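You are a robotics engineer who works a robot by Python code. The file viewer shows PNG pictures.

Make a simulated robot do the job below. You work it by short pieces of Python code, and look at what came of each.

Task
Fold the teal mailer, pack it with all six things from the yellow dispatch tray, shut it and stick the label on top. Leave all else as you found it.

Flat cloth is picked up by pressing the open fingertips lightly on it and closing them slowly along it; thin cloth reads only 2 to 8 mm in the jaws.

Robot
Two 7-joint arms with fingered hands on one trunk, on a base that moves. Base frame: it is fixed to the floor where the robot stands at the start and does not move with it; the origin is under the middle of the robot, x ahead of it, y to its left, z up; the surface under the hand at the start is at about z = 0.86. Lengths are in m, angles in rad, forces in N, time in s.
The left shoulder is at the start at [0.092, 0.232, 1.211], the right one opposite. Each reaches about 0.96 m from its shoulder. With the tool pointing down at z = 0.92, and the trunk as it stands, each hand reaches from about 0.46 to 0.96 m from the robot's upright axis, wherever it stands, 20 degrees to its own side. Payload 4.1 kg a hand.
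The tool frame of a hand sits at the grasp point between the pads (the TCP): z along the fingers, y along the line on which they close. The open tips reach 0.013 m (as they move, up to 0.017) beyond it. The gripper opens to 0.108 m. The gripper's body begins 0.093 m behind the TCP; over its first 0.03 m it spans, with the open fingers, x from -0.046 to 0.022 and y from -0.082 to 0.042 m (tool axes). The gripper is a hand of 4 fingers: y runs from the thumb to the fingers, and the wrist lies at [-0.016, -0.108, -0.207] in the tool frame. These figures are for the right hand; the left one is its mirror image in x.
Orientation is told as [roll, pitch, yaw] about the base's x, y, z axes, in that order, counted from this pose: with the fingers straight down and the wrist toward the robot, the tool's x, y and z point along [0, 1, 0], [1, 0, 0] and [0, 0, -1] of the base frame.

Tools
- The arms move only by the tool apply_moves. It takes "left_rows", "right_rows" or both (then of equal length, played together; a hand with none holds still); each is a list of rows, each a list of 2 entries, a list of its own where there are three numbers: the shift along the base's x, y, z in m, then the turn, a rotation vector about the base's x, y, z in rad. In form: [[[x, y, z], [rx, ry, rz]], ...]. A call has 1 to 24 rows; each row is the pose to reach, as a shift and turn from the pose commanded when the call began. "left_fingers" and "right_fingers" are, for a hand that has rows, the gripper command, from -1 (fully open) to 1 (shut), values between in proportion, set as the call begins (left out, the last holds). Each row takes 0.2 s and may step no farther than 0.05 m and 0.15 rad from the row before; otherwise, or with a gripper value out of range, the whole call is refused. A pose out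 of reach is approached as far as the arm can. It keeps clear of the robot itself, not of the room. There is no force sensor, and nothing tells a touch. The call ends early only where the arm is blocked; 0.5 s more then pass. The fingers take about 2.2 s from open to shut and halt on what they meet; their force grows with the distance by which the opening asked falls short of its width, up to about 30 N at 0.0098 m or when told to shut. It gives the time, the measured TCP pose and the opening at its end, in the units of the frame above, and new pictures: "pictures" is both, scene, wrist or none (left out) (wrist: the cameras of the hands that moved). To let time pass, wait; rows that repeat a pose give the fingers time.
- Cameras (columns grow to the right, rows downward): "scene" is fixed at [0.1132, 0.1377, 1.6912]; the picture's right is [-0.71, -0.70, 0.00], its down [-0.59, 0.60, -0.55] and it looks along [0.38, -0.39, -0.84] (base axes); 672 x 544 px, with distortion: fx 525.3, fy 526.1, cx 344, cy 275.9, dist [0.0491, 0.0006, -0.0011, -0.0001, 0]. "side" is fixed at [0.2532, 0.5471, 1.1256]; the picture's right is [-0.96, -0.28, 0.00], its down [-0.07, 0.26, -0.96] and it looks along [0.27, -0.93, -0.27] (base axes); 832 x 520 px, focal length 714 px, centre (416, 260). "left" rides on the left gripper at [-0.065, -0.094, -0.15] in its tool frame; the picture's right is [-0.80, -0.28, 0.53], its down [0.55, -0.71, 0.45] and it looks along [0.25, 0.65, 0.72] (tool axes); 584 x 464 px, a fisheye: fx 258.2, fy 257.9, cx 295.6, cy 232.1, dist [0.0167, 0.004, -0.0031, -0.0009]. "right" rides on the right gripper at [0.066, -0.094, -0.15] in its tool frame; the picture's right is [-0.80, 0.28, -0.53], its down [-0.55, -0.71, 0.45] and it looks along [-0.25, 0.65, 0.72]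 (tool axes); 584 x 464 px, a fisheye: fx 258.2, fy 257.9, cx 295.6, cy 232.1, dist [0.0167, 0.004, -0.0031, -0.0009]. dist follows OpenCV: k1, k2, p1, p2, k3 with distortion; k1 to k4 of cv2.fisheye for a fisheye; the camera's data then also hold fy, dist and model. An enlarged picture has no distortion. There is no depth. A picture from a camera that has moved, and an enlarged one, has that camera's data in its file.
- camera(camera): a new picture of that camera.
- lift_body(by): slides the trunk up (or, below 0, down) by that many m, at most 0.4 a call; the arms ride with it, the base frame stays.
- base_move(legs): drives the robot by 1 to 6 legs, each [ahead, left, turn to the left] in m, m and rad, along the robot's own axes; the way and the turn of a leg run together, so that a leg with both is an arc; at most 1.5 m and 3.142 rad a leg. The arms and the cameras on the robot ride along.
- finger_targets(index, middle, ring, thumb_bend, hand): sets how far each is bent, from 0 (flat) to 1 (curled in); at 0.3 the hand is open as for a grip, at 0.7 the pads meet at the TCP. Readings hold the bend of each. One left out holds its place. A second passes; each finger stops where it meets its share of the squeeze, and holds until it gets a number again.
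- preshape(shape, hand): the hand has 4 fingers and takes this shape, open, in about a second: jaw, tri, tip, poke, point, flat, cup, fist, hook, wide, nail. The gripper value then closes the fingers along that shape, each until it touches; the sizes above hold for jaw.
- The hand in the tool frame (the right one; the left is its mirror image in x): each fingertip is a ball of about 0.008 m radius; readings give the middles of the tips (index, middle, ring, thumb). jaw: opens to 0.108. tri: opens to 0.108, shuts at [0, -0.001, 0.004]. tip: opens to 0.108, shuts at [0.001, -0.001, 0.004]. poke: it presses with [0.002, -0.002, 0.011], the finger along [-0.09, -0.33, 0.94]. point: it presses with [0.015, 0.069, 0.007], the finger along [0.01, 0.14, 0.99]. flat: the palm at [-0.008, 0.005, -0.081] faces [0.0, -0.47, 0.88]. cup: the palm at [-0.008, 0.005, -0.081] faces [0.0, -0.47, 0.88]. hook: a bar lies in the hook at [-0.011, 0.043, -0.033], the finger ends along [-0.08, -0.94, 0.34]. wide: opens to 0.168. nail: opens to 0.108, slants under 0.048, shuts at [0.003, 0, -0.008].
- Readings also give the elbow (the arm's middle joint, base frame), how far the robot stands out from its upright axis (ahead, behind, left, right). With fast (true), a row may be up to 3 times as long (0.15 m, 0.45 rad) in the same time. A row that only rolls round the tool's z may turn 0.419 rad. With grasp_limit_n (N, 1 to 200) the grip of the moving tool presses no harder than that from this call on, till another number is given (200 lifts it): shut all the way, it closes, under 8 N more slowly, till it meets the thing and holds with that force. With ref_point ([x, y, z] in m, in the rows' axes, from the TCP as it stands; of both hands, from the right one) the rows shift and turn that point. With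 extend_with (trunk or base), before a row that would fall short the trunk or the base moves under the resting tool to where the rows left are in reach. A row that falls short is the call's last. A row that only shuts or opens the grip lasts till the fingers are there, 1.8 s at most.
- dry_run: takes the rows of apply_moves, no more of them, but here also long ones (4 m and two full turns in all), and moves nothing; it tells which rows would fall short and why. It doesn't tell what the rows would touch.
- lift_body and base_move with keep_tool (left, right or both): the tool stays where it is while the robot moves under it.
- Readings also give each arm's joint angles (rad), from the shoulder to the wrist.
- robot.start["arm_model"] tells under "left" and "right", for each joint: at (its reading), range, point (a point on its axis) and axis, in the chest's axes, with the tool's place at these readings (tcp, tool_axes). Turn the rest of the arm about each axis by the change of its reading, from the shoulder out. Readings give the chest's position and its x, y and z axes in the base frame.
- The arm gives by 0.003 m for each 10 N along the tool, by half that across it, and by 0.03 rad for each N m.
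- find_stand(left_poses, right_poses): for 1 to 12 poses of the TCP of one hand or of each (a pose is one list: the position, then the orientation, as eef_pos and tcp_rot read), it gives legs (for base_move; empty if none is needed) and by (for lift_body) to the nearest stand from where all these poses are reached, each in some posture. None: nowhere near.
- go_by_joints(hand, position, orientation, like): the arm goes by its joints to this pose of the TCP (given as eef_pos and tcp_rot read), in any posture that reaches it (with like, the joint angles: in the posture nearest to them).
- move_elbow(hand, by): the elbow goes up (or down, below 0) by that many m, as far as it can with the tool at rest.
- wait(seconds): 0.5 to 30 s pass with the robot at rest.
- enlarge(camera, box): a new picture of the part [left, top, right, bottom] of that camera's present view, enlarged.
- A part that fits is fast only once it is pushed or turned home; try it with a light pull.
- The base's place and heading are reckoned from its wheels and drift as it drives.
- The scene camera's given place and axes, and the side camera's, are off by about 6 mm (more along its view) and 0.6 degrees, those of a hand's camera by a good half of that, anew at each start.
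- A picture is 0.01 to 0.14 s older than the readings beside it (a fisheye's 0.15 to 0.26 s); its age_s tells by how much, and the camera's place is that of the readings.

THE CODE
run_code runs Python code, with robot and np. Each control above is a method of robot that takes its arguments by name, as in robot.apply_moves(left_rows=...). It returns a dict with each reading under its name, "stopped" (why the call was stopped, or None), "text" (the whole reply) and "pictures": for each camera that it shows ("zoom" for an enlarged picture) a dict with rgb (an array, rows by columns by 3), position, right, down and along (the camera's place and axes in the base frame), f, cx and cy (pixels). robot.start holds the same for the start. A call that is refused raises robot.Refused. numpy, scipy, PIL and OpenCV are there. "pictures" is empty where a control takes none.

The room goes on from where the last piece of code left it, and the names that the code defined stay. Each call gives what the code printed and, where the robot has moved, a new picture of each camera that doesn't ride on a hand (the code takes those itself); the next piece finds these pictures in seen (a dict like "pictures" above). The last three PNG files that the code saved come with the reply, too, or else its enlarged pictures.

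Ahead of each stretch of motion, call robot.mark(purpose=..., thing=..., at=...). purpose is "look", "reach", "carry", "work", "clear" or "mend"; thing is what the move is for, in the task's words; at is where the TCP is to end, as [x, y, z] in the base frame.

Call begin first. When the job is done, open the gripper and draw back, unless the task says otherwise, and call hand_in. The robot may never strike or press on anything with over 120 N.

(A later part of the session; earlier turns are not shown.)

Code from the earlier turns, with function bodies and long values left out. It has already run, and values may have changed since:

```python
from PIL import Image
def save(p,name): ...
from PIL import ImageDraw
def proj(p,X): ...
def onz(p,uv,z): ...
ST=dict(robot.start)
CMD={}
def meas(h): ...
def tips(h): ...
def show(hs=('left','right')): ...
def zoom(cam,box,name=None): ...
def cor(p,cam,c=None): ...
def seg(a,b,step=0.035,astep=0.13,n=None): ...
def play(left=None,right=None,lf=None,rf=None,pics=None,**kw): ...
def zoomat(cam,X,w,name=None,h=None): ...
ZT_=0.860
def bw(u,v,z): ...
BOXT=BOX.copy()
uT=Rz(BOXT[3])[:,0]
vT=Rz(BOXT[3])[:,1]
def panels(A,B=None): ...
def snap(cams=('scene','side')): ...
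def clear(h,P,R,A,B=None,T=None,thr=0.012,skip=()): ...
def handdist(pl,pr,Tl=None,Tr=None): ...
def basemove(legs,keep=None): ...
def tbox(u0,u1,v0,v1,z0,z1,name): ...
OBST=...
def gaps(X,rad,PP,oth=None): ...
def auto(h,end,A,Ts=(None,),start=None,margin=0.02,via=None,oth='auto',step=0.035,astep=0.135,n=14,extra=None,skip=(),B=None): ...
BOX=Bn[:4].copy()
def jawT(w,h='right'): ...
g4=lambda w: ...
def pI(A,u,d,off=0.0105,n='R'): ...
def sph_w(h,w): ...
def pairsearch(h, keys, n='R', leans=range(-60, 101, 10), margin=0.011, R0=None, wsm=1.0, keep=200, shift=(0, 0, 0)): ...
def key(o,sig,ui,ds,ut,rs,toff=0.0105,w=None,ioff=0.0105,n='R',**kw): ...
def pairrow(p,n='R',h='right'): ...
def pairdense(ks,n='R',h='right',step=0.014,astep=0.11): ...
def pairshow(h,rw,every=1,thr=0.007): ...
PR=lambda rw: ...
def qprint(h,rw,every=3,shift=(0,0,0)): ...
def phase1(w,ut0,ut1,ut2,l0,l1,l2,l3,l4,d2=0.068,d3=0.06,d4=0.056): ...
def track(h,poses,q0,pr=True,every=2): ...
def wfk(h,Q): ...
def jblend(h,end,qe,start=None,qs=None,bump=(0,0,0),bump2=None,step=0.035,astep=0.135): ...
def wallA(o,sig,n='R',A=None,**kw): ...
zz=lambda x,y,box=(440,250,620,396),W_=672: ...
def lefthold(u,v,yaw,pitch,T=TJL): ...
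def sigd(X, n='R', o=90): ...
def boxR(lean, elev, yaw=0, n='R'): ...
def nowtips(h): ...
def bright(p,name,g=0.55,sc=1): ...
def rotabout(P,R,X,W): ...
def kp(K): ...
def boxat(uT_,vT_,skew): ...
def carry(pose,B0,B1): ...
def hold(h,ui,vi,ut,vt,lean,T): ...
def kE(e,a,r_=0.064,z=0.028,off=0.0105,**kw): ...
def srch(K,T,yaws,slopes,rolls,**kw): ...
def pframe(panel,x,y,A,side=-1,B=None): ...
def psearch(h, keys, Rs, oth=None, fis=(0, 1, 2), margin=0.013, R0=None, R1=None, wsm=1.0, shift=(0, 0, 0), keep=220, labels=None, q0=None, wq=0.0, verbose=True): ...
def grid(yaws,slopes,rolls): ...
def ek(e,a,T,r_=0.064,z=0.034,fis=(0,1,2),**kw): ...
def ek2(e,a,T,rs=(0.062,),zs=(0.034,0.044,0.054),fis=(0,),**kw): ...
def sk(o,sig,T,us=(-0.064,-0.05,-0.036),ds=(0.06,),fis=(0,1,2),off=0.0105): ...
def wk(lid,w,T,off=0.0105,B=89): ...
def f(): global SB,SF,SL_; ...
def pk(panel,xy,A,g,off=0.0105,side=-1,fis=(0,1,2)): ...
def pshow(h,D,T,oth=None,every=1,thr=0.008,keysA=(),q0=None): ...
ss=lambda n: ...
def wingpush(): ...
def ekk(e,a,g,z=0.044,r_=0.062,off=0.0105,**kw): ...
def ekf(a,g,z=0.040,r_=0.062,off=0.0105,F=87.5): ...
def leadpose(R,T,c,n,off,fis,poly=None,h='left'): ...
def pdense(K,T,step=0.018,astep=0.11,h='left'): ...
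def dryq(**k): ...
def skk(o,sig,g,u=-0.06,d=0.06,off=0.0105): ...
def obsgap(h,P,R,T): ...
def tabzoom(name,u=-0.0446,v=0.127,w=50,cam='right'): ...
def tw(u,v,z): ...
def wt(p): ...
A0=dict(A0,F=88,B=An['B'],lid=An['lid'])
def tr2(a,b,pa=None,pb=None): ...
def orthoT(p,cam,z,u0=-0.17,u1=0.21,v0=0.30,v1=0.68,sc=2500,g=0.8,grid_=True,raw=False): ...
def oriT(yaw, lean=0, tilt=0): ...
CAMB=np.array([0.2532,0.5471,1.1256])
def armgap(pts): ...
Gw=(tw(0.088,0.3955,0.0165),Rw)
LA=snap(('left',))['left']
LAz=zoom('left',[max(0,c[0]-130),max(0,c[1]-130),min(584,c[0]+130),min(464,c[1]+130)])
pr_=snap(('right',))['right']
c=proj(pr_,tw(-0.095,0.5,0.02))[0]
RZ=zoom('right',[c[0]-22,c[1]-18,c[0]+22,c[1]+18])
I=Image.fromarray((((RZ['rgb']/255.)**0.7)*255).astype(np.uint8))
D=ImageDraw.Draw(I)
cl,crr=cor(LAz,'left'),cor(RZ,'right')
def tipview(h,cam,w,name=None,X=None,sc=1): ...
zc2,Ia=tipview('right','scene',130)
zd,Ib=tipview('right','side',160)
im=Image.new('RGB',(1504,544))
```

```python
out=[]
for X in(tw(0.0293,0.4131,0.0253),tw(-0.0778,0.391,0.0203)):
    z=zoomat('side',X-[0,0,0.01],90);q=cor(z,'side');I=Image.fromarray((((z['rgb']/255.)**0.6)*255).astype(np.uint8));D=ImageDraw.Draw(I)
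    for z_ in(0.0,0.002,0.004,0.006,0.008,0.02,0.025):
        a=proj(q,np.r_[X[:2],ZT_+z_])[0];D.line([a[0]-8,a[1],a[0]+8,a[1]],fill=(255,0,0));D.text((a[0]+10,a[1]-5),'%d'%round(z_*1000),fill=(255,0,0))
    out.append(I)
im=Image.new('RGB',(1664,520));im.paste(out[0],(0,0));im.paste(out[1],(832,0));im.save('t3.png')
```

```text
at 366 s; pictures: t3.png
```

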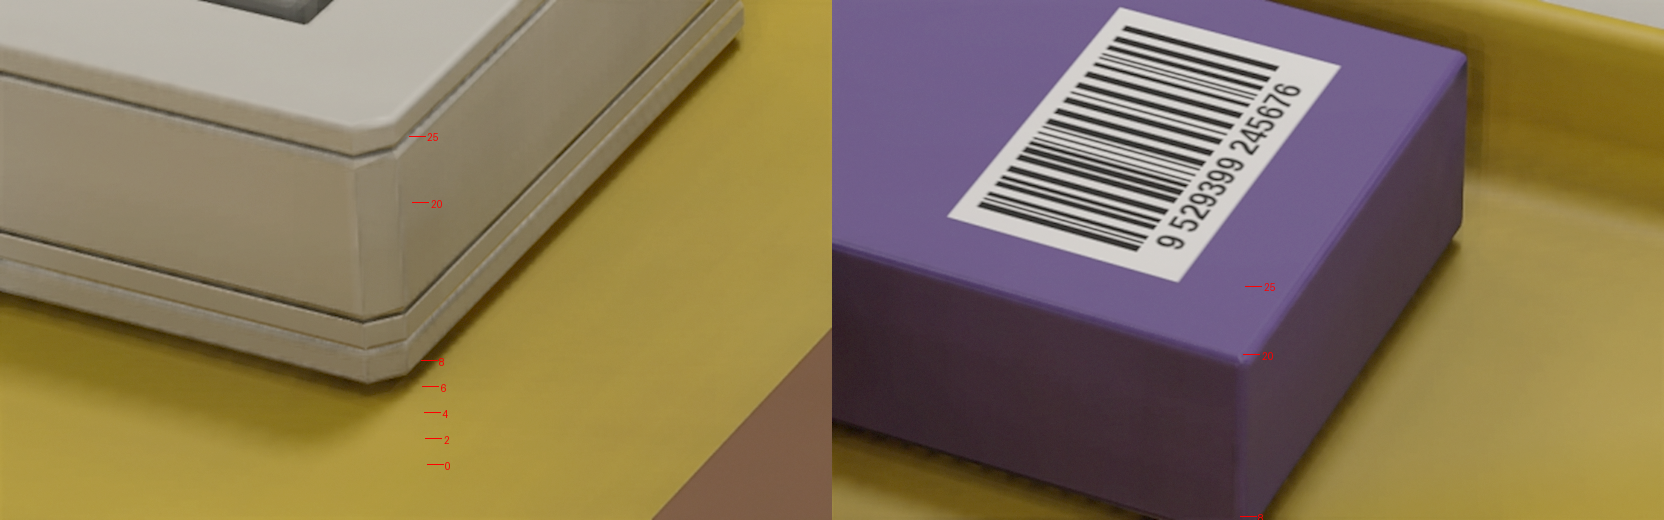

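```python
OBST[1]=tbox(-0.14,0.16,0.34,0.59,0,0.026,'tray')
def grasp_pose(u,v,R,w,zt,frame='T'):
    T=jawT(w,'left');P=tw(u,v,0) if frame=='T' else bw(u,v,0);P[2]=ZT_+zt-(T@R.T)[:,2].min();return P,R
def down(h,G,n1=0.03):
    # straight to the pose, slower over the last part
    P0,R0=CMD[h];d=np.linalg.norm(P0-G[0])
    if d<=0.02: return seg((P0,R0),G,0.01)
    M=(G[0]+(P0-G[0])*0.016/d,G[1]);return seg((P0,R0),M,n1)+seg(M,G,n=2)
Rw=oriT(-88.5,2);Gw=grasp_pose(0.087,0.3962,Rw,0.062,0.0178)
print(wt(Gw[0]+jawT(0.062,'left')@Rw.T).round(4))
pre=(Gw[0]+[0,0,0.019],Rw)
r=play(left=seg(CMD['left'],pre,0.028))
show(('left',));print(wt(tips('left')).round(4))
za,_=tipview('left','side',190,'t1.png');zb,_=tipview('left','scene',130,'t2.png')
z=zoom('left',[230,150,400,380]);bright(z,'t3.png',g=0.7)
```

```text
[[0.0792 0.3576 0.0178]
 [0.0982 0.3575 0.0185]
 [0.116  0.3579 0.0231]
 [0.0897 0.4351 0.0198]]
left pos [0.493, 0.1808, 0.9013] rot [  1.8   0.1 -96.2] open 0.0623 jaw [0.47, 0.47, 0.47, 0.47] q [1.571, 0.962, -2.183, 1.131, -0.126, 0.948, 1.253] elbow [0.2259, 0.3944, 1.2541]
   err mm [ 0.3 -0.6 -0.4] deg [ 0.1  0.2 -0. ]
[[0.0793 0.3558 0.0371]
 [0.0983 0.3569 0.0379]
 [0.1161 0.3559 0.0424]
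 [0.0908 0.4344 0.0378]]
at 367 s; pictures: scene, side, t1.png, t2.png, t3.png
```

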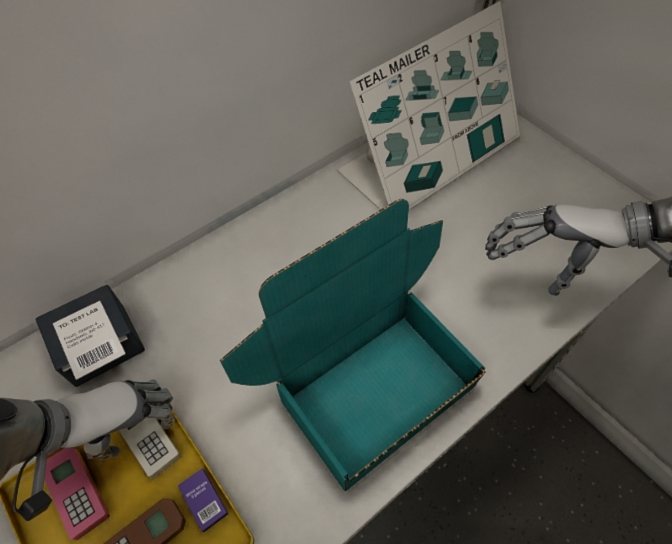

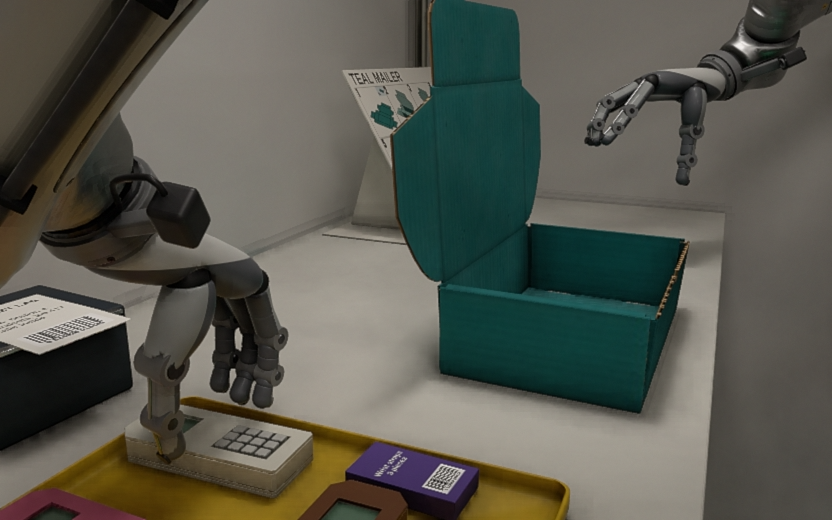

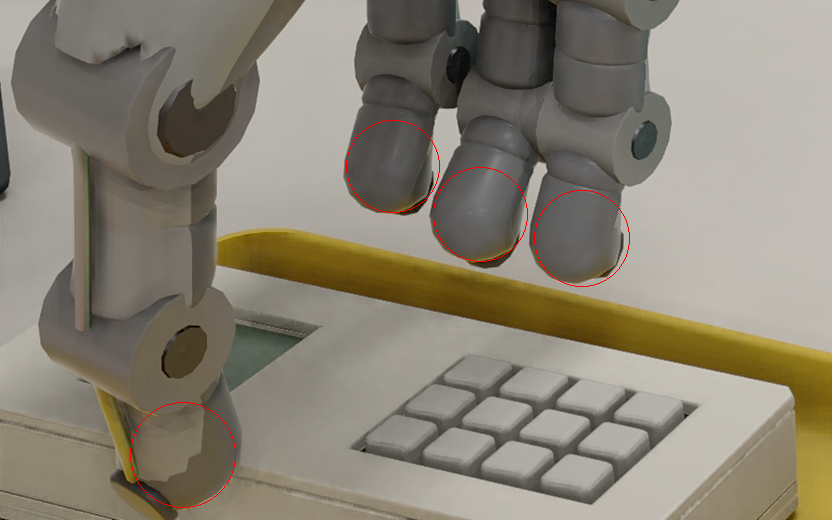

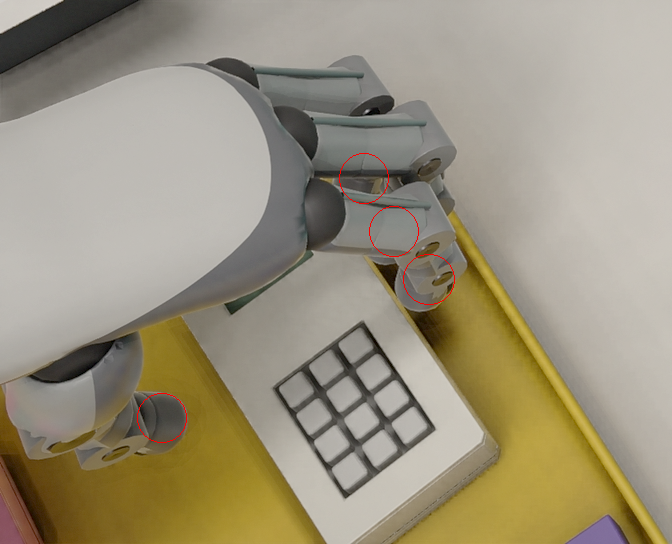

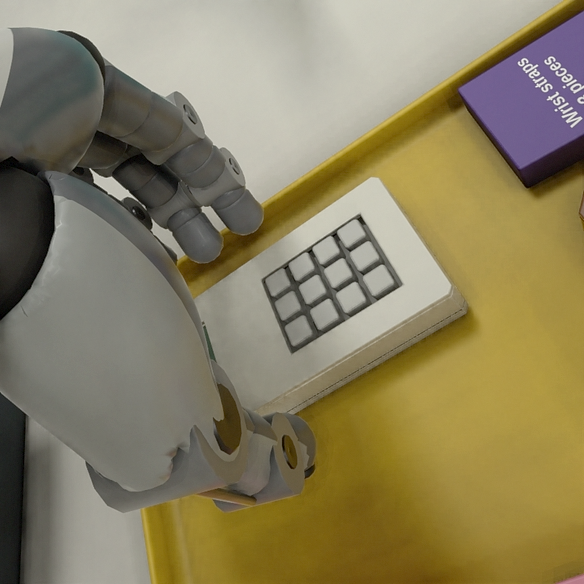

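```python
Gw=(Gw[0]+0.0007*vT,Gw[1])
r=play(left=seg(CMD['left'],Gw,n=2));show(('left',))
r=play(left=[Gw],lf=1,grasp_limit_n=15);show(('left',));print(r['time_s'],wt(tips('left')).round(4))
def itemS(L,W,H,c=(0.006,0,0.006)):
    # spheres of a carried thing in the tool frame: L along tool x, W along tool y
    xs=np.linspace(-L/2+H/2,L/2-H/2,max(2,int(L/0.02)+1));ys=np.linspace(-W/2+H/2,W/2-H/2,max(2,int(W/0.02)+1))
    return np.array([[x+c[0],y+c[1],c[2],H/2+0.003] for x in xs for y in ys])
def itemgap(P,R,E,A=None):
    g=gaps(E[:,:3]@R.T+P,E[:,3],list(panels(A0 if A is None else A).values()));nm=list(panels(A0).keys())+[o[3] for o in OBST];i=g.min(1).argmin();return nm[i],round(g.min()*1000)
def carrypath(G0,G1,w,E,ztop=0.122,lift=0.04,margin=0.022):
    a=(G0[0]+[0,0,0.008],G0[1]);b=(G0[0]+[0,0,lift*0.55],G0[1]);c=(G0[0]+[0,0,lift],G0[1])
    top=(np.r_[G1[0][:2],ZT_+ztop],G1[1])
    mid_=auto('left',top,A0,Ts=(jawT(w,'left'),),start=c,via=[[0,0,0.1],[0,0,0.05]],margin=margin,extra=E,step=0.036)
    M=(G1[0]+[0,0,0.014],G1[1]);return [a,b,c]+mid_,seg(top,M,0.03)+seg(M,G1,n=2)
Ew=itemS(0.123,0.049,0.0195)
Rb=oriT(-90+BOX[3]-BOXT[3]-1,2)
G1=(bw(0.002,-0.048,0)*[1,1,0]+[0,0,Gw[0][2]+0.0006],Rb)
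C1,C2=carrypath(Gw,G1,0.049,Ew)
for P,R in C1+C2: print(wt(P).round(3),itemgap(P,R,Ew),clear('left',P,R,A0,T=jawT(0.049,'left'),thr=0.02,skip=('oR','eFR','eBR','oL','eFL','eBL')),handdist((P,R),meas('right'))[2])
print(dryq(left=C1+C2))
```

```text
left pos [0.4936, 0.1824, 0.8807] rot [  1.7  -0.1 -96.3] open 0.0623 jaw [0.47, 0.47, 0.47, 0.47] q [1.536, 0.949, -2.175, 1.119, -0.124, 0.932, 1.234] elbow [0.2265, 0.3936, 1.2414]
   err mm [ 0.9  0.3 -2. ] deg [-0.   0.3 -0.1]
left pos [0.494, 0.1825, 0.8807] rot [  1.6   0.  -96.1] open 0.0449 jaw [0.54, 0.54, 0.54, 0.54] q [1.536, 0.949, -2.175, 1.115, -0.122, 0.934, 1.232] elbow [0.2265, 0.3936, 1.2414]
   err mm [ 1.3  0.4 -2. ] deg [0.  0.4 0.1]
369.2 [[0.0814 0.3679 0.0164]
 [0.0984 0.368  0.018 ]
 [0.1173 0.368  0.0218]
 [0.0904 0.4285 0.0177]]
auto: worst shortfall mm 0.3 min gap 21.7 [-0.11  0.08  0.05 -0.   -0.    0.   -0.1   0.06  0.05 -0.   -0.    0.  ]
[0.087 0.397 0.031] ('tray', -16) table/idxT:18 tray/idxT:-32 0.525
[0.087 0.397 0.045] ('tray', -2) tray/idxT:-18 0.524
[0.087 0.397 0.063] ('tray', 16) tray/idxT:0 0.521
[0.058 0.385 0.075] ('tray', 28) tray/idxT:12 0.501
[0.029 0.371 0.086] ('tray', 40)  0.479
[0.002 0.353 0.097] ('tray', 51)  0.457
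[-0.023  0.333  0.108] ('tray', 61)  0.433
[-0.045  0.309  0.116] ('wL', 41)  0.407
[-0.064  0.282  0.124] ('wL', 22)  0.379
[-0.078  0.252  0.129] ('wL', 25)  0.349
[-0.089  0.22   0.133] ('oL', 29)  0.317
[-0.095  0.187  0.135] ('oL', 31)  0.285
[-0.097  0.153  0.135] ('F', 38)  0.251
[-0.096  0.119  0.133] ('F', 37)  0.218
[-0.092  0.086  0.13 ] ('lid', 34)  0.184
[-0.086  0.052  0.127] ('lid', 27)  0.15
[-0.078  0.02   0.122] ('lid', 17)  0.117
[-0.078  0.02   0.094] ('lid', 15)  0.121
[-0.078  0.02   0.066] ('B', 14)  0.126
[-0.078  0.02   0.037] ('base', 12) base/idxT:20 sR/mid2:15 sR/mid1:15 sR/ring2:19 iR/mid2:15 iR/mid1:15 iR/ring1:19 0.132
[-0.078  0.02   0.03 ] ('base', 5) base/idxT:13 base/midT:13 base/thT:14 sR/mid1:17 sR/mid2:17 iR/mid2:15 iR/mid1:15 iR/ring1:19 table/idxT:17 0.134
[-0.078  0.02   0.023] ('base', -2) base/idxT:6 base/midT:6 base/thT:7 sR/mid1:18 iR/mid2:15 iR/mid1:15 iR/ring1:19 table/idxT:10 0.136
every row is in reach
at 369 s; pictures: scene, side
```

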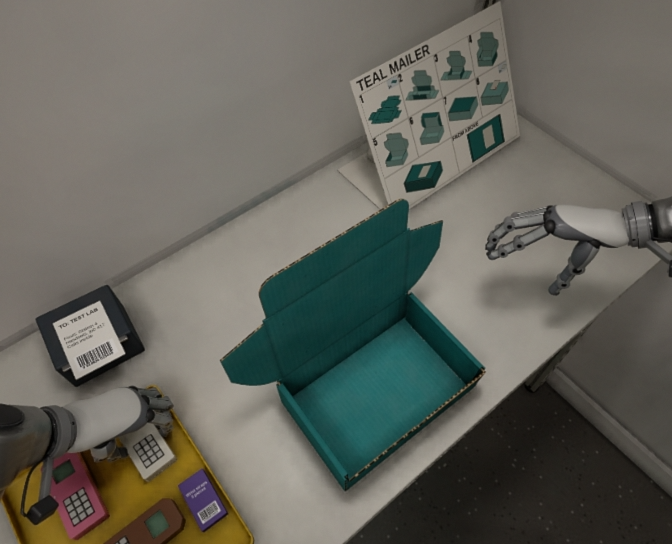

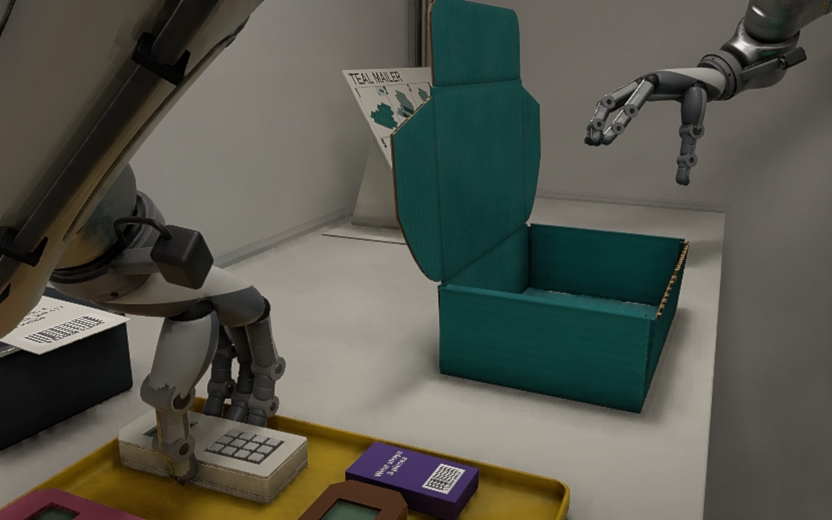

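```python
G1=(G1[0]-[0,0,0.0015],G1[1]);C1,C2=carrypath(Gw,G1,0.049,Ew,margin=0.026)
robot.mark(purpose='carry',thing='white handset',at=[float(a) for a in G1[0]])
r=play(left=C1);show(('left',))
def showitem(cam,P,R,L,W,H,c,name,w=200):
    X=np.array([[sx*L/2+c[0],sy*W/2+c[1],sz*H/2+c[2]] for sz in(-1,1) for sx,sy in((-1,-1),(-1,1),(1,1),(1,-1))])@R.T+P
    z=zoomat(cam,X.mean(0),w);a=proj(cor(z,cam),X);I=Image.fromarray((((z['rgb']/255.)**0.7)*255).astype(np.uint8));D=ImageDraw.Draw(I)
    for i,j in((0,1),(1,2),(2,3),(3,0),(4,5),(5,6),(6,7),(7,4),(0,4),(1,5),(2,6),(3,7)): D.line([tuple(a[i]),tuple(a[j])],fill=(255,0,0))
    I.save(name)
showitem('side',*meas('left'),0.123,0.049,0.0195,(0.006,0,0.005),'t1.png',220);showitem('scene',*meas('left'),0.123,0.049,0.0195,(0.006,0,0.005),'t2.png',200)
```

```text
auto: worst shortfall mm 0.0 min gap 26.0 [-0.1   0.1   0.11 -0.   -0.    0.01 -0.1   0.1   0.09 -0.   -0.    0.01]
left pos [0.2781, -0.1696, 0.9816] rot [  1.8  -0.2 -99.9] open 0.0438 jaw [0.54, 0.54, 0.54, 0.55] q [1.962, 0.588, -2.098, 1.724, -0.307, 0.339, 1.984] elbow [0.2396, 0.2204, 1.3615]
   err mm [-1.2  0.  -0.4] deg [-0.1  0.2  0.2]
at 373 s; pictures: scene, side, t1.png, t2.png
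```

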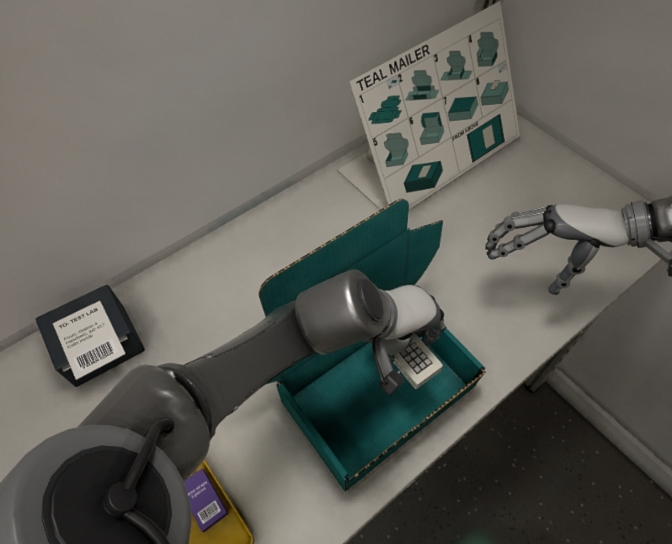

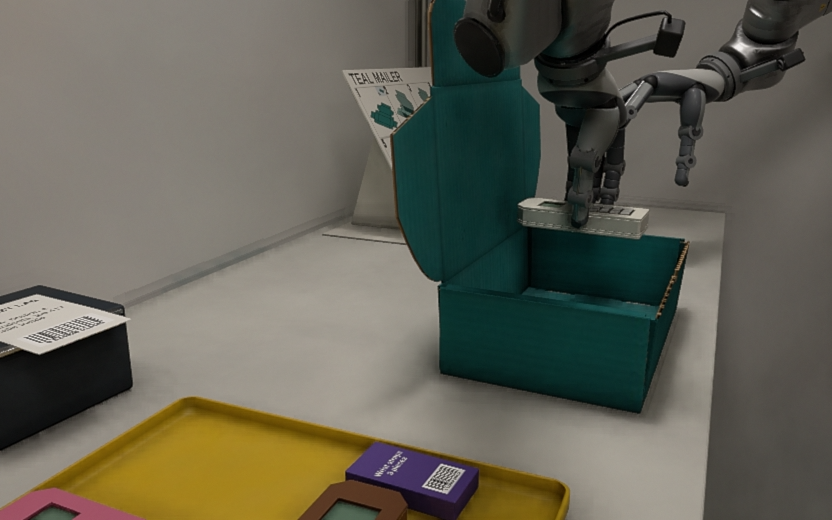

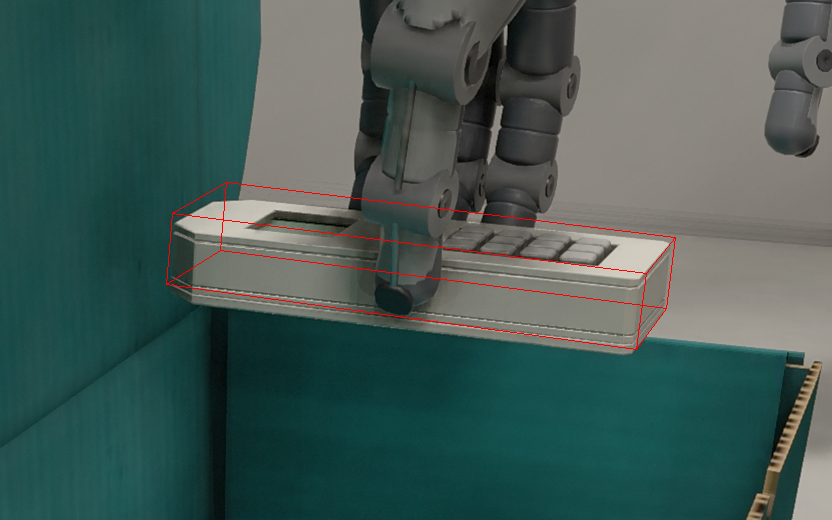

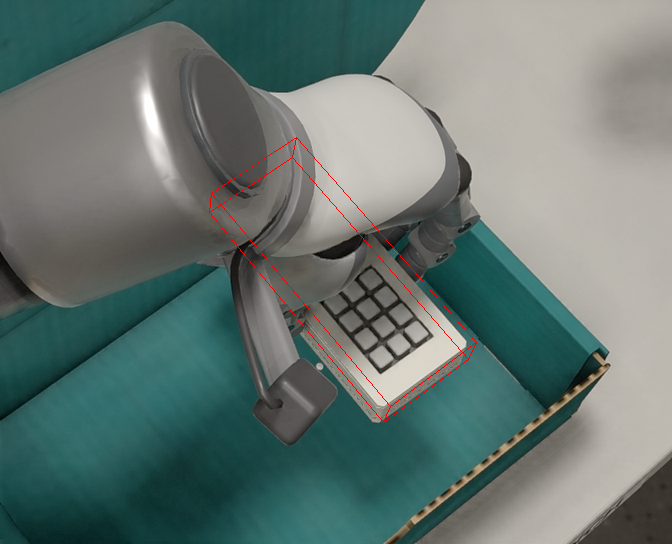

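```python
r=play(left=C2);show(('left',))
def leavepath(G1,w,nextG,nw,ztop=0.112,hover=0.03,margin=0.024):
    rel=[G1,G1,(G1[0]+[0,0,0.004],G1[1])];top=(np.r_[G1[0][:2],ZT_+ztop],G1[1]);rel+=seg(rel[-1],top,0.032)
    if nextG is None: return rel,[]
    pre=(nextG[0]+[0,0,hover+0.025],nextG[1])
    m=auto('left',pre,A0,Ts=(jawT(w,'left'),jawT(nw,'left')),start=top,via=[[0,0,0.03],[0,0,0.06]],margin=margin,step=0.04)
    return rel,m+[(nextG[0]+[0,0,hover],nextG[1])]
Rp_=oriT(-91,2);Gp=grasp_pose(0.0795,0.507,Rp_,0.068,0.0185)
rel,tr_=leavepath(G1,0.061,Gp,0.068)
robot.mark(purpose='clear',thing='white handset',at=[float(a) for a in rel[-1][0]])
r=play(left=rel,lf=g4(0.061));show(('left',))
t_=dryq(left=tr_+[Gp]);print(t_)
if 'every row' in t_:
    robot.mark(purpose='reach',thing='pink handset',at=[float(a) for a in Gp[0]])
    r=play(left=tr_,lf=g4(0.068));show(('left',));print(wt(tips('left')).round(4),wt(np.array(ST['left_elbow'])))
    z=zoom('left',[200,130,460,400]);bright(z,'t3.png',g=0.7)
```

```text
left pos [0.2804, -0.1704, 0.8808] rot [   1.9   -0.3 -100. ] open 0.044 jaw [0.54, 0.54, 0.54, 0.55] q [1.778, 0.497, -2.124, 1.649, -0.339, 0.23, 1.899] elbow [0.2645, 0.208, 1.285]
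   err mm [ 1.1 -0.8 -1. ] deg [-0.3  0.2  0.1]
auto: worst shortfall mm 0.0 min gap 24.0 [-0.04  0.03  0.03 -0.   -0.   -0.   -0.08  0.04  0.03 -0.   -0.   -0.01]
left pos [0.2804, -0.1694, 0.9715] rot [   1.9   -0.3 -100. ] open 0.06 jaw [0.48, 0.47, 0.48, 0.49] q [1.948, 0.576, -2.11, 1.721, -0.286, 0.319, 1.953] elbow [0.2434, 0.2172, 1.3552]
   err mm [ 1.1  0.2 -0.5] deg [-0.3  0.2  0.1]
every row is in reach
left pos [0.4973, 0.2915, 0.9142] rot [  2.2  -0.2 -98.6] open 0.0673 jaw [0.45, 0.45, 0.45, 0.46] q [1.461, 1.065, -2.079, 0.934, -0.213, 1.197, 1.129] elbow [0.2029, 0.4352, 1.2327]
   err mm [-2.7 -0.8  0.8] deg [-0.2 -0.1  0.1]
[[0.0682 0.464  0.0512]
 [0.0869 0.4641 0.0507]
 [0.1039 0.4633 0.0557]
 [0.0824 0.5478 0.0509]] [-0.234   0.6091  0.3727]
at 382 s; pictures: scene, side, t3.png
```

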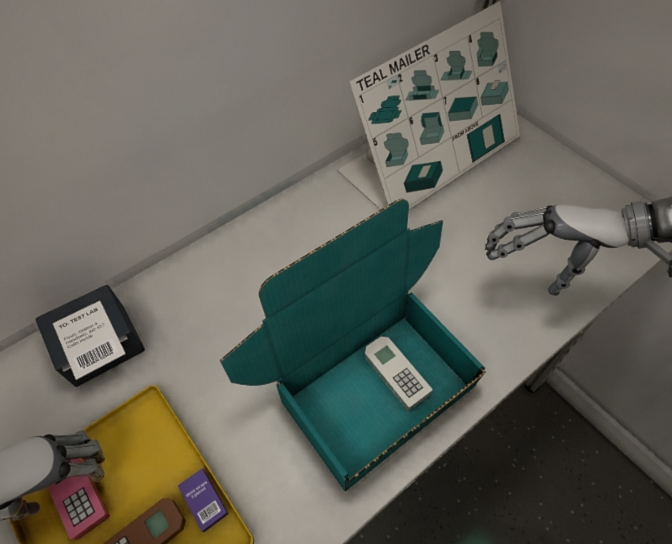

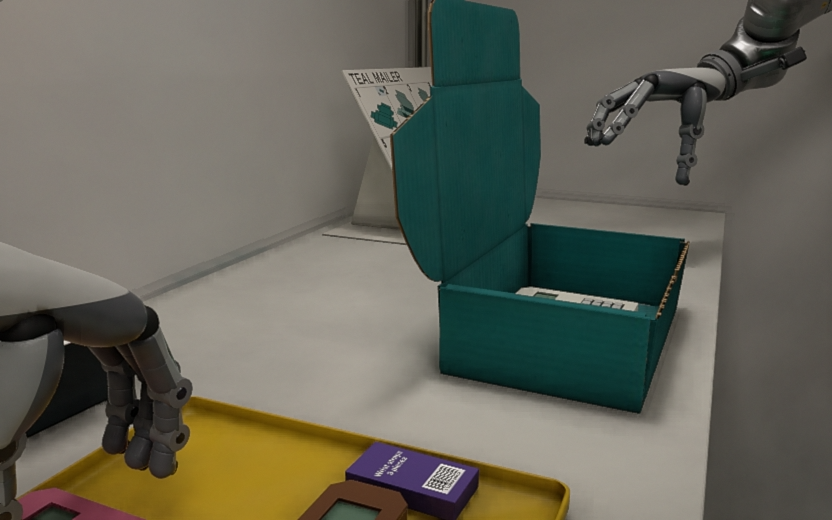

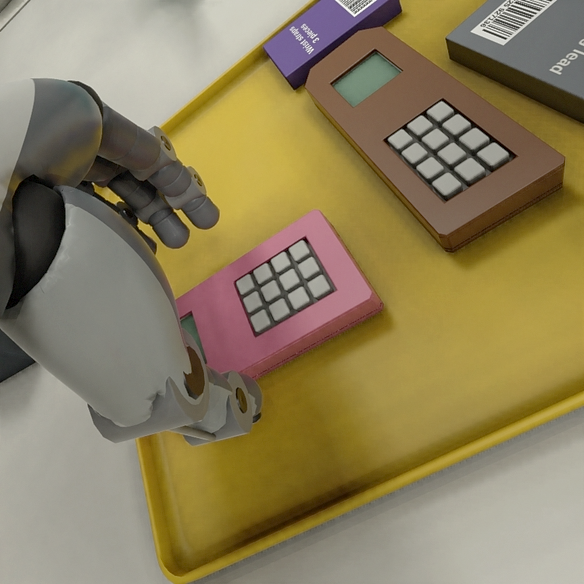

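```python
LB=snap(('left',))['left'];c=proj(LB,tw(-0.09,0.51,0.02))[0];print(c)
LBz=zoom('left',[max(0,c[0]-90),max(0,c[1]-110),min(584,c[0]+90),min(464,c[1]+110)])
orthoT(LBz,'left',0.0205,u0=-0.16,u1=0.02,v0=0.40,v1=0.62,sc=4000).save('m1.png');orthoT(LAz,'left',0.0205,u0=-0.16,u1=0.02,v0=0.40,v1=0.62,sc=4000).save('m2.png')
Gp=grasp_pose(0.0805,0.5072,Rp_,0.068,0.0176)
r=play(left=down('left',Gp));r=play(left=[Gp],lf=1,grasp_limit_n=15);show(('left',))
zg=meas('left')[0][2];op=ST['left_opening']
if 0.040<op<0.052:
    Rb=oriT(-90+BOX[3]-BOXT[3],2);G1=(bw(0.002,0.048,0)*[1,1,0]+[0,0,zg+0.0008],Rb)
    C1,C2=carrypath(Gp,G1,0.049,Ew,margin=0.026)
    print([itemgap(P,R,Ew) for P,R in C1[3:]+C2]);t_=dryq(left=C1+C2);print(t_)
    if 'every row' in t_:
        robot.mark(purpose='carry',thing='pink handset',at=[float(a) for a in G1[0]])
        r=play(left=C1+C2);show(('left',))
        z=zoom('left',[170,100,460,400]);bright(z,'t3.png',g=0.7)
```

```text
[488.9042 176.704 ]
left pos [0.5007, 0.2922, 0.8839] rot [  2.2  -0.2 -98.6] open 0.0435 jaw [0.54, 0.53, 0.54, 0.55] q [1.405, 1.025, -2.066, 0.881, -0.199, 1.189, 1.096] elbow [0.2075, 0.4287, 1.2122]
   err mm [-0.3 -0.1  1.4] deg [-0.2 -0.1  0.1]
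auto: worst shortfall mm 0.1 min gap 22.8 [-0.05  0.01  0.01  0.    0.   -0.   -0.1   0.02  0.05  0.    0.   -0.  ]
[('tray', 23), ('tray', 31), ('tray', 38), ('tray', 46), ('tray', 54), ('tray', 62), ('wL', 47), ('wL', 28), ('wL', 26), ('oL', 25), ('sL', 26), ('lid', 27), ('lid', 18), ('lid', 16), ('B', 14), ('B', 13), ('base', 7), ('base', 0)]
every row is in reach
left pos [0.2935, -0.0731, 0.8849] rot [  1.8   0.1 -99. ] open 0.0438 jaw [0.54, 0.54, 0.54, 0.55] q [1.735, 0.73, -2.138, 1.775, -0.431, 0.267, 1.84] elbow [0.2542, 0.2932, 1.2898]
   err mm [-0.9  1.7  0.2] deg [0.1 0.2 0.1]
at 390 s; pictures: scene, side, m1.png, m2.png, t3.png
```

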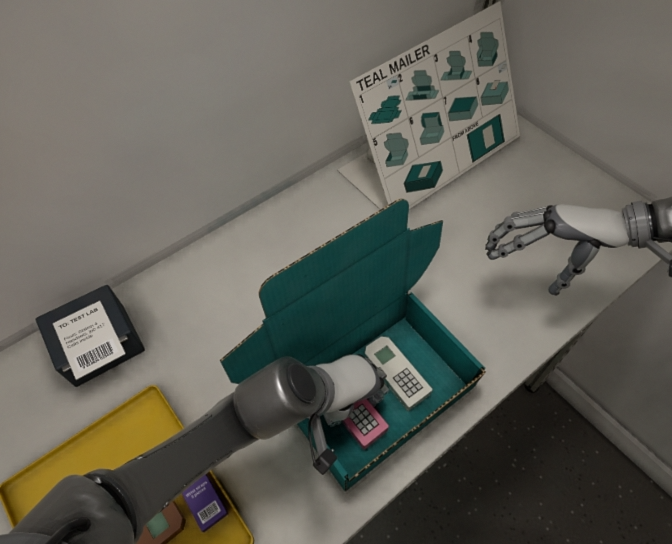

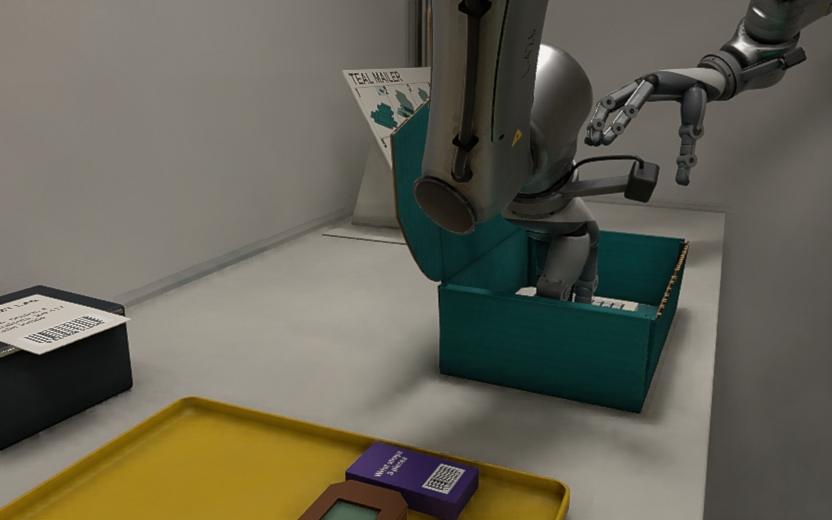

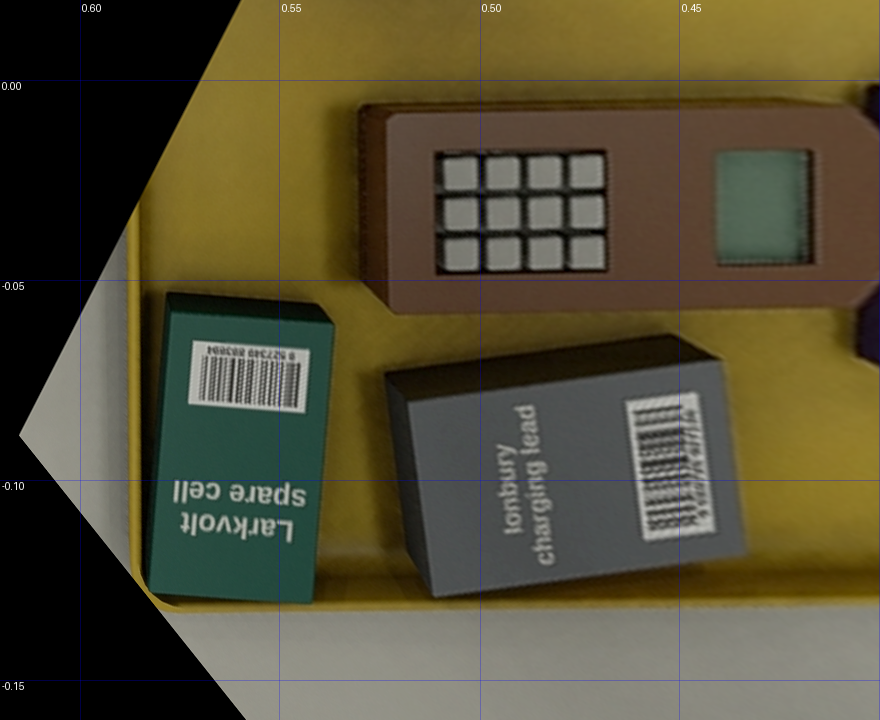

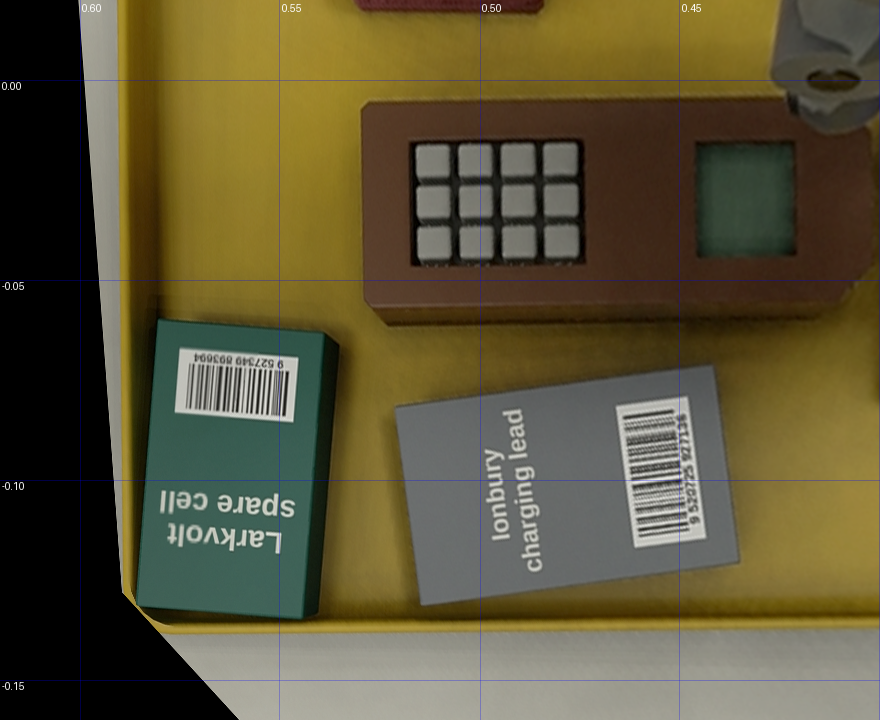

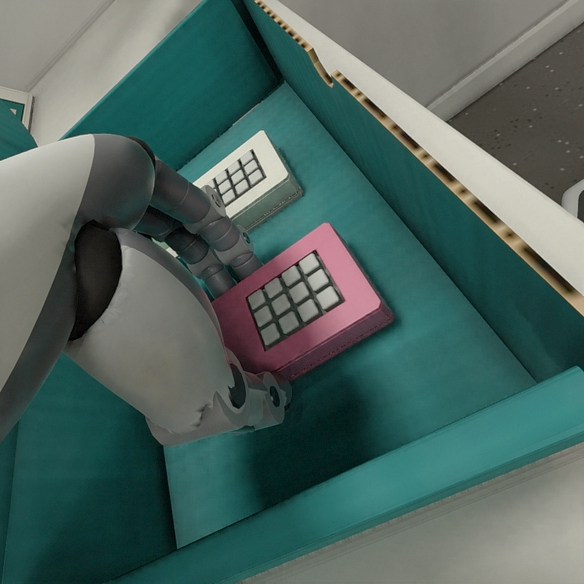

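```python
pr_=snap(('right',))['right'];c=proj(pr_,CAMB)[0];print(c)
z=zoom('right',[max(0,c[0]-45),max(0,c[1]-45),c[0]+45,c[1]+65]);cz=proj(z,CAMB)[0]
I=Image.fromarray(z['rgb']);D=ImageDraw.Draw(I);rr=z['f']*0.04/np.linalg.norm(CAMB-z['position']);D.ellipse([cz[0]-rr,cz[1]-rr,cz[0]+rr,cz[1]+rr],outline=(255,0,0));I.save('z.png')
Rg=oriT(-82.4,0);ex,ey=Rg[:,0],Rg[:,1]
cg=tw(-0.100,0.477,0)-0.004*ex+0.002*ey;Gg=grasp_pose(*wt(cg)[:2],Rg,0.091,0.0168)
print(wt(Gg[0]+jawT(0.091,'left')@Rg.T).round(4))
for nm,G_ in(('grey',Gg),('green',grasp_pose(-0.098,0.556,oriT(-94,0),0.06,0.0168)),('green0',grasp_pose(-0.09,0.556,oriT(-4,0),0.09,0.0168))):
    o_=track('left',seg(CMD['left'],G_,0.04),ST['left_joint angles'],pr=False);print(nm,o_[-1][0].round(2),wt(o_[-1][4][3]).round(2),wt(o_[-1][4][5]).round(2),round(armgap(o_[-1][4]),3))
```

```text
[57.2796 67.5086]
[[-0.1057  0.4211  0.0168]
 [-0.0867  0.4228  0.0168]
 [-0.0689  0.4252  0.0208]
 [-0.105   0.5276  0.0186]]
grey [ 0.9   1.46 -1.3   1.67 -0.85  0.91  1.68] [-0.39  0.72  0.33] [-0.1   0.58  0.23] 0.09
green [ 0.86  1.45 -1.25  1.42 -0.78  1.21  1.33] [-0.39  0.72  0.33] [-0.07  0.66  0.23] 0.043
green0 [ 0.59  1.66 -1.12  2.23  0.61 -0.66  1.18] [-0.47  0.74  0.36] [-0.2   0.58  0.23] 0.127
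at 390 s; pictures: z.png
```

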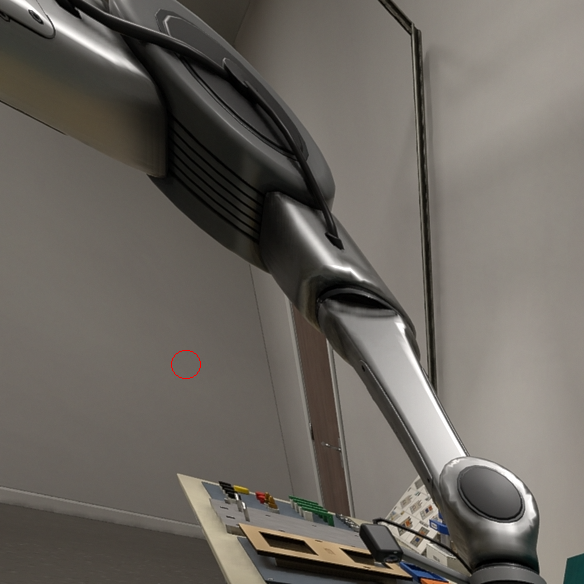

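```python
rel,tr_=leavepath(G1,0.061,Gg,0.091,hover=0.02)
robot.mark(purpose='clear',thing='pink handset',at=[float(a) for a in rel[-1][0]])
r=play(left=rel,lf=g4(0.061))
t_=dryq(left=tr_+[Gg]);print(t_)
if 'every row' in t_:
    robot.mark(purpose='reach',thing='grey carton (charging lead)',at=[float(a) for a in Gg[0]])
    r=play(left=tr_,lf=g4(0.091));show(('left',));print(wt(tips('left')).round(4),wt(np.array(ST['left_elbow'])))
    LC=zoom('left',[170,130,470,430]);bright(LC,'t3.png',g=0.7)
    I=orthoT(LC,'left',0.0205,u0=-0.16,u1=-0.02,v0=0.40,v1=0.62,sc=4000);D=ImageDraw.Draw(I)
    for x in wt(tips('left')): a=((0.62-x[1])*4000,(-0.02-x[0])*4000);D.ellipse([a[0]-32,a[1]-32,a[0]+32,a[1]+32],outline=(255,0,0))
    I.save('m1.png')
```

```text
auto: worst shortfall mm 0.0 min gap 24.0 [ 0.    0.    0.05  0.   -0.   -0.    0.    0.    0.02 -0.    0.   -0.  ]
every row is in reach
left pos [0.3143, 0.286, 0.9003] rot [ -0.1  -0.1 -90.1] open 0.0933 jaw [0.36, 0.36, 0.36, 0.35] q [1.543, 1.501, -2.145, 1.765, -0.459, 0.723, 1.391] elbow [0.0825, 0.537, 1.289]
   err mm [ 0.2  1.6 -0.8] deg [-0.1  0.1 -0.1]
[[-0.1057  0.4222  0.0355]
 [-0.0876  0.4261  0.0354]
 [-0.0687  0.4259  0.0397]
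 [-0.1044  0.5297  0.0372]] [-0.3669  0.6939  0.429 ]
at 396 s; pictures: scene, side, t3.png, m1.png
```

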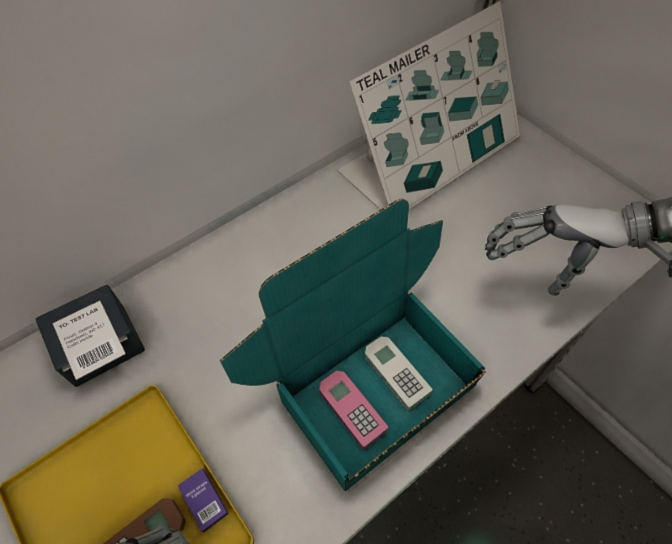

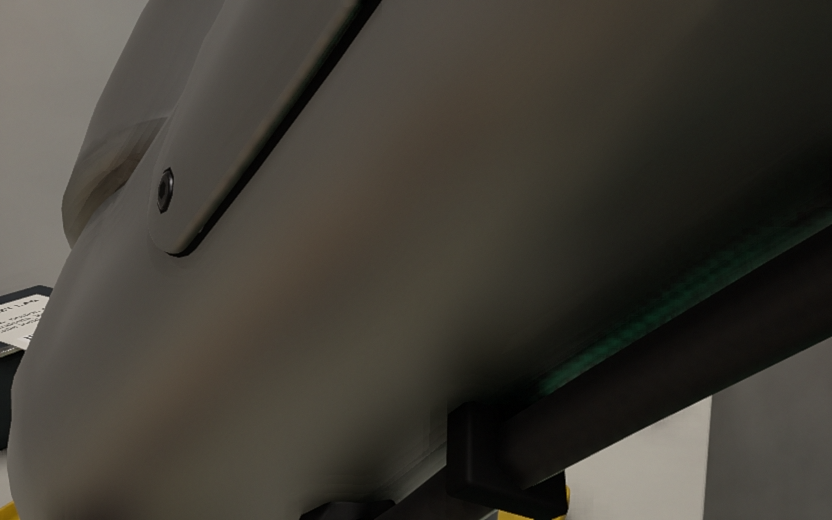

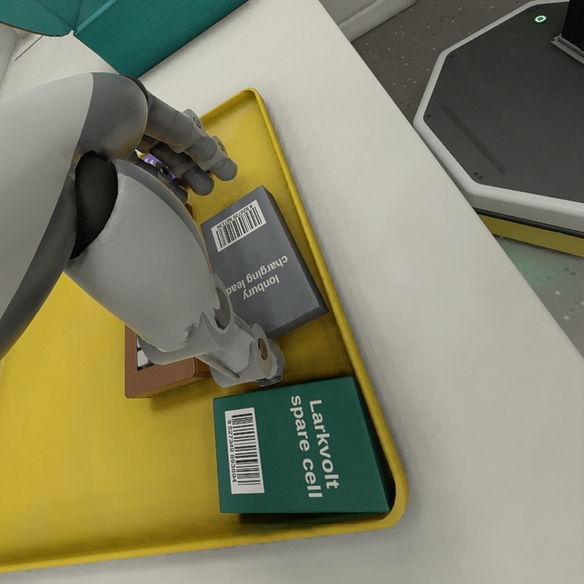

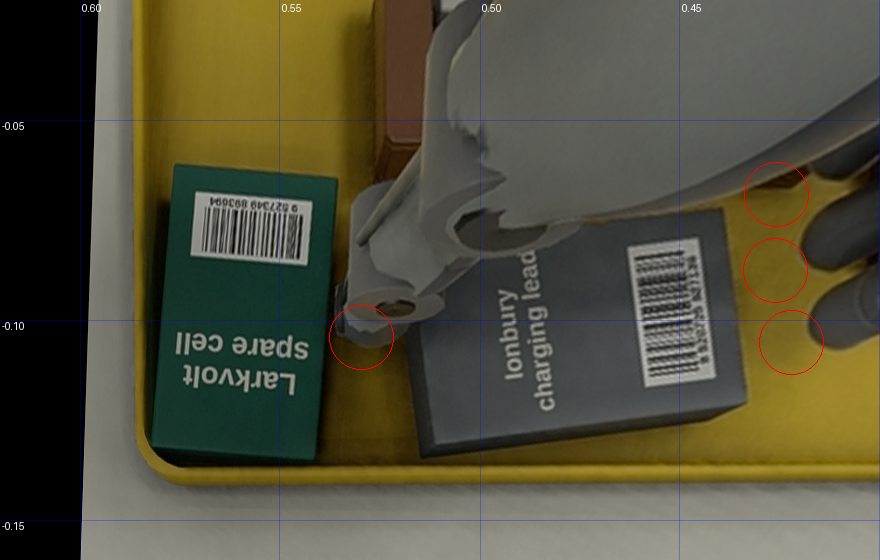

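```python
Gg=(Gg[0]-0.0033*vT-0.002*uT,Gg[1])
r=play(left=[(Gg[0]+[0,0,0.013],Gg[1]),(Gg[0]+[0,0,0.005],Gg[1]),Gg]);show(('left',));ez=(meas('left')[0]-Gg[0])[2]
if ez<0.0025:
    r=play(left=[Gg],lf=1,grasp_limit_n=9);show(('left',));print(wt(tips('left')).round(4))
    zg=meas('left')[0][2];op=ST['left_opening']
    z=zoom('left',[200,150,450,400]);bright(z,'t2.png',g=0.7)
    if 0.072<op<0.083:
        Eg=itemS(0.049,0.080,0.015,c=(0.004,0,0.006))
        Rb=oriT(-90+BOX[3]-BOXT[3],0);G1=(bw(-0.028,0.042,0)*[1,1,0]+[0,0,zg+0.0202],Rb)
        C1,C2=carrypath(Gg,G1,0.08,Eg,margin=0.026,ztop=0.118)
        print([itemgap(P,R,Eg) for P,R in C1[3:]+C2]);print(clear('left',*G1,A0,T=jawT(0.088,'left'),thr=0.02));t_=dryq(left=C1+C2);print(t_)
        if 'every row' in t_:
            robot.mark(purpose='carry',thing='grey carton (charging lead)',at=[float(a) for a in G1[0]])
            r=play(left=C1+C2);show(('left',))
            z=zoom('left',[170,100,460,400]);bright(z,'t3.png',g=0.7)
```

```text
left pos [0.3105, 0.2809, 0.88] rot [ -0.1  -0.1 -90.1] open 0.0933 jaw [0.36, 0.36, 0.36, 0.35] q [1.494, 1.478, -2.135, 1.765, -0.445, 0.681, 1.363] elbow [0.0899, 0.537, 1.2756]
   err mm [-1.2 -0.5 -1.1] deg [-0.1  0.1 -0.1]
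left pos [0.3105, 0.2808, 0.8801] rot [ -0.1  -0.1 -90.1] open 0.075 jaw [0.43, 0.43, 0.43, 0.42] q [1.494, 1.478, -2.135, 1.765, -0.447, 0.681, 1.363] elbow [0.0899, 0.537, 1.2756]
   err mm [-1.2 -0.6 -1. ] deg [-0.1  0.1 -0.1]
[[-0.1098  0.4251  0.0161]
 [-0.0908  0.4273  0.0169]
 [-0.0737  0.4301  0.0202]
 [-0.1071  0.5171  0.017 ]]
auto: worst shortfall mm 0.0 min gap 26.0 [ 0.    0.    0.02 -0.    0.    0.    0.   -0.    0.05 -0.    0.    0.  ]
[('tray', 30), ('tray', 41), ('tray', 51), ('tray', 61), ('oL', 69), ('oL', 42), ('oL', 26), ('sL', 27), ('sL', 27), ('iL', 29), ('F', 45), ('F', 37), ('F', 35), ('base', 33), ('base', 26), ('base', 19)]
eFL/th3:18 eFL/th2:18 sL/th2:17 iL/th3:14 iL/th2:14
every row is in reach
left pos [0.265, -0.0755, 0.8998] rot [  0.1  -0.2 -99.2] open 0.075 jaw [0.43, 0.42, 0.43, 0.42] q [1.759, 0.75, -2.117, 1.841, -0.532, 0.271, 1.977] elbow [0.2523, 0.2991, 1.3033]
   err mm [ 1.2  0.5 -0.5] deg [-0.2 -0.1 -0.1]
at 404 s; pictures: scene, side, t2.png, t3.png
```

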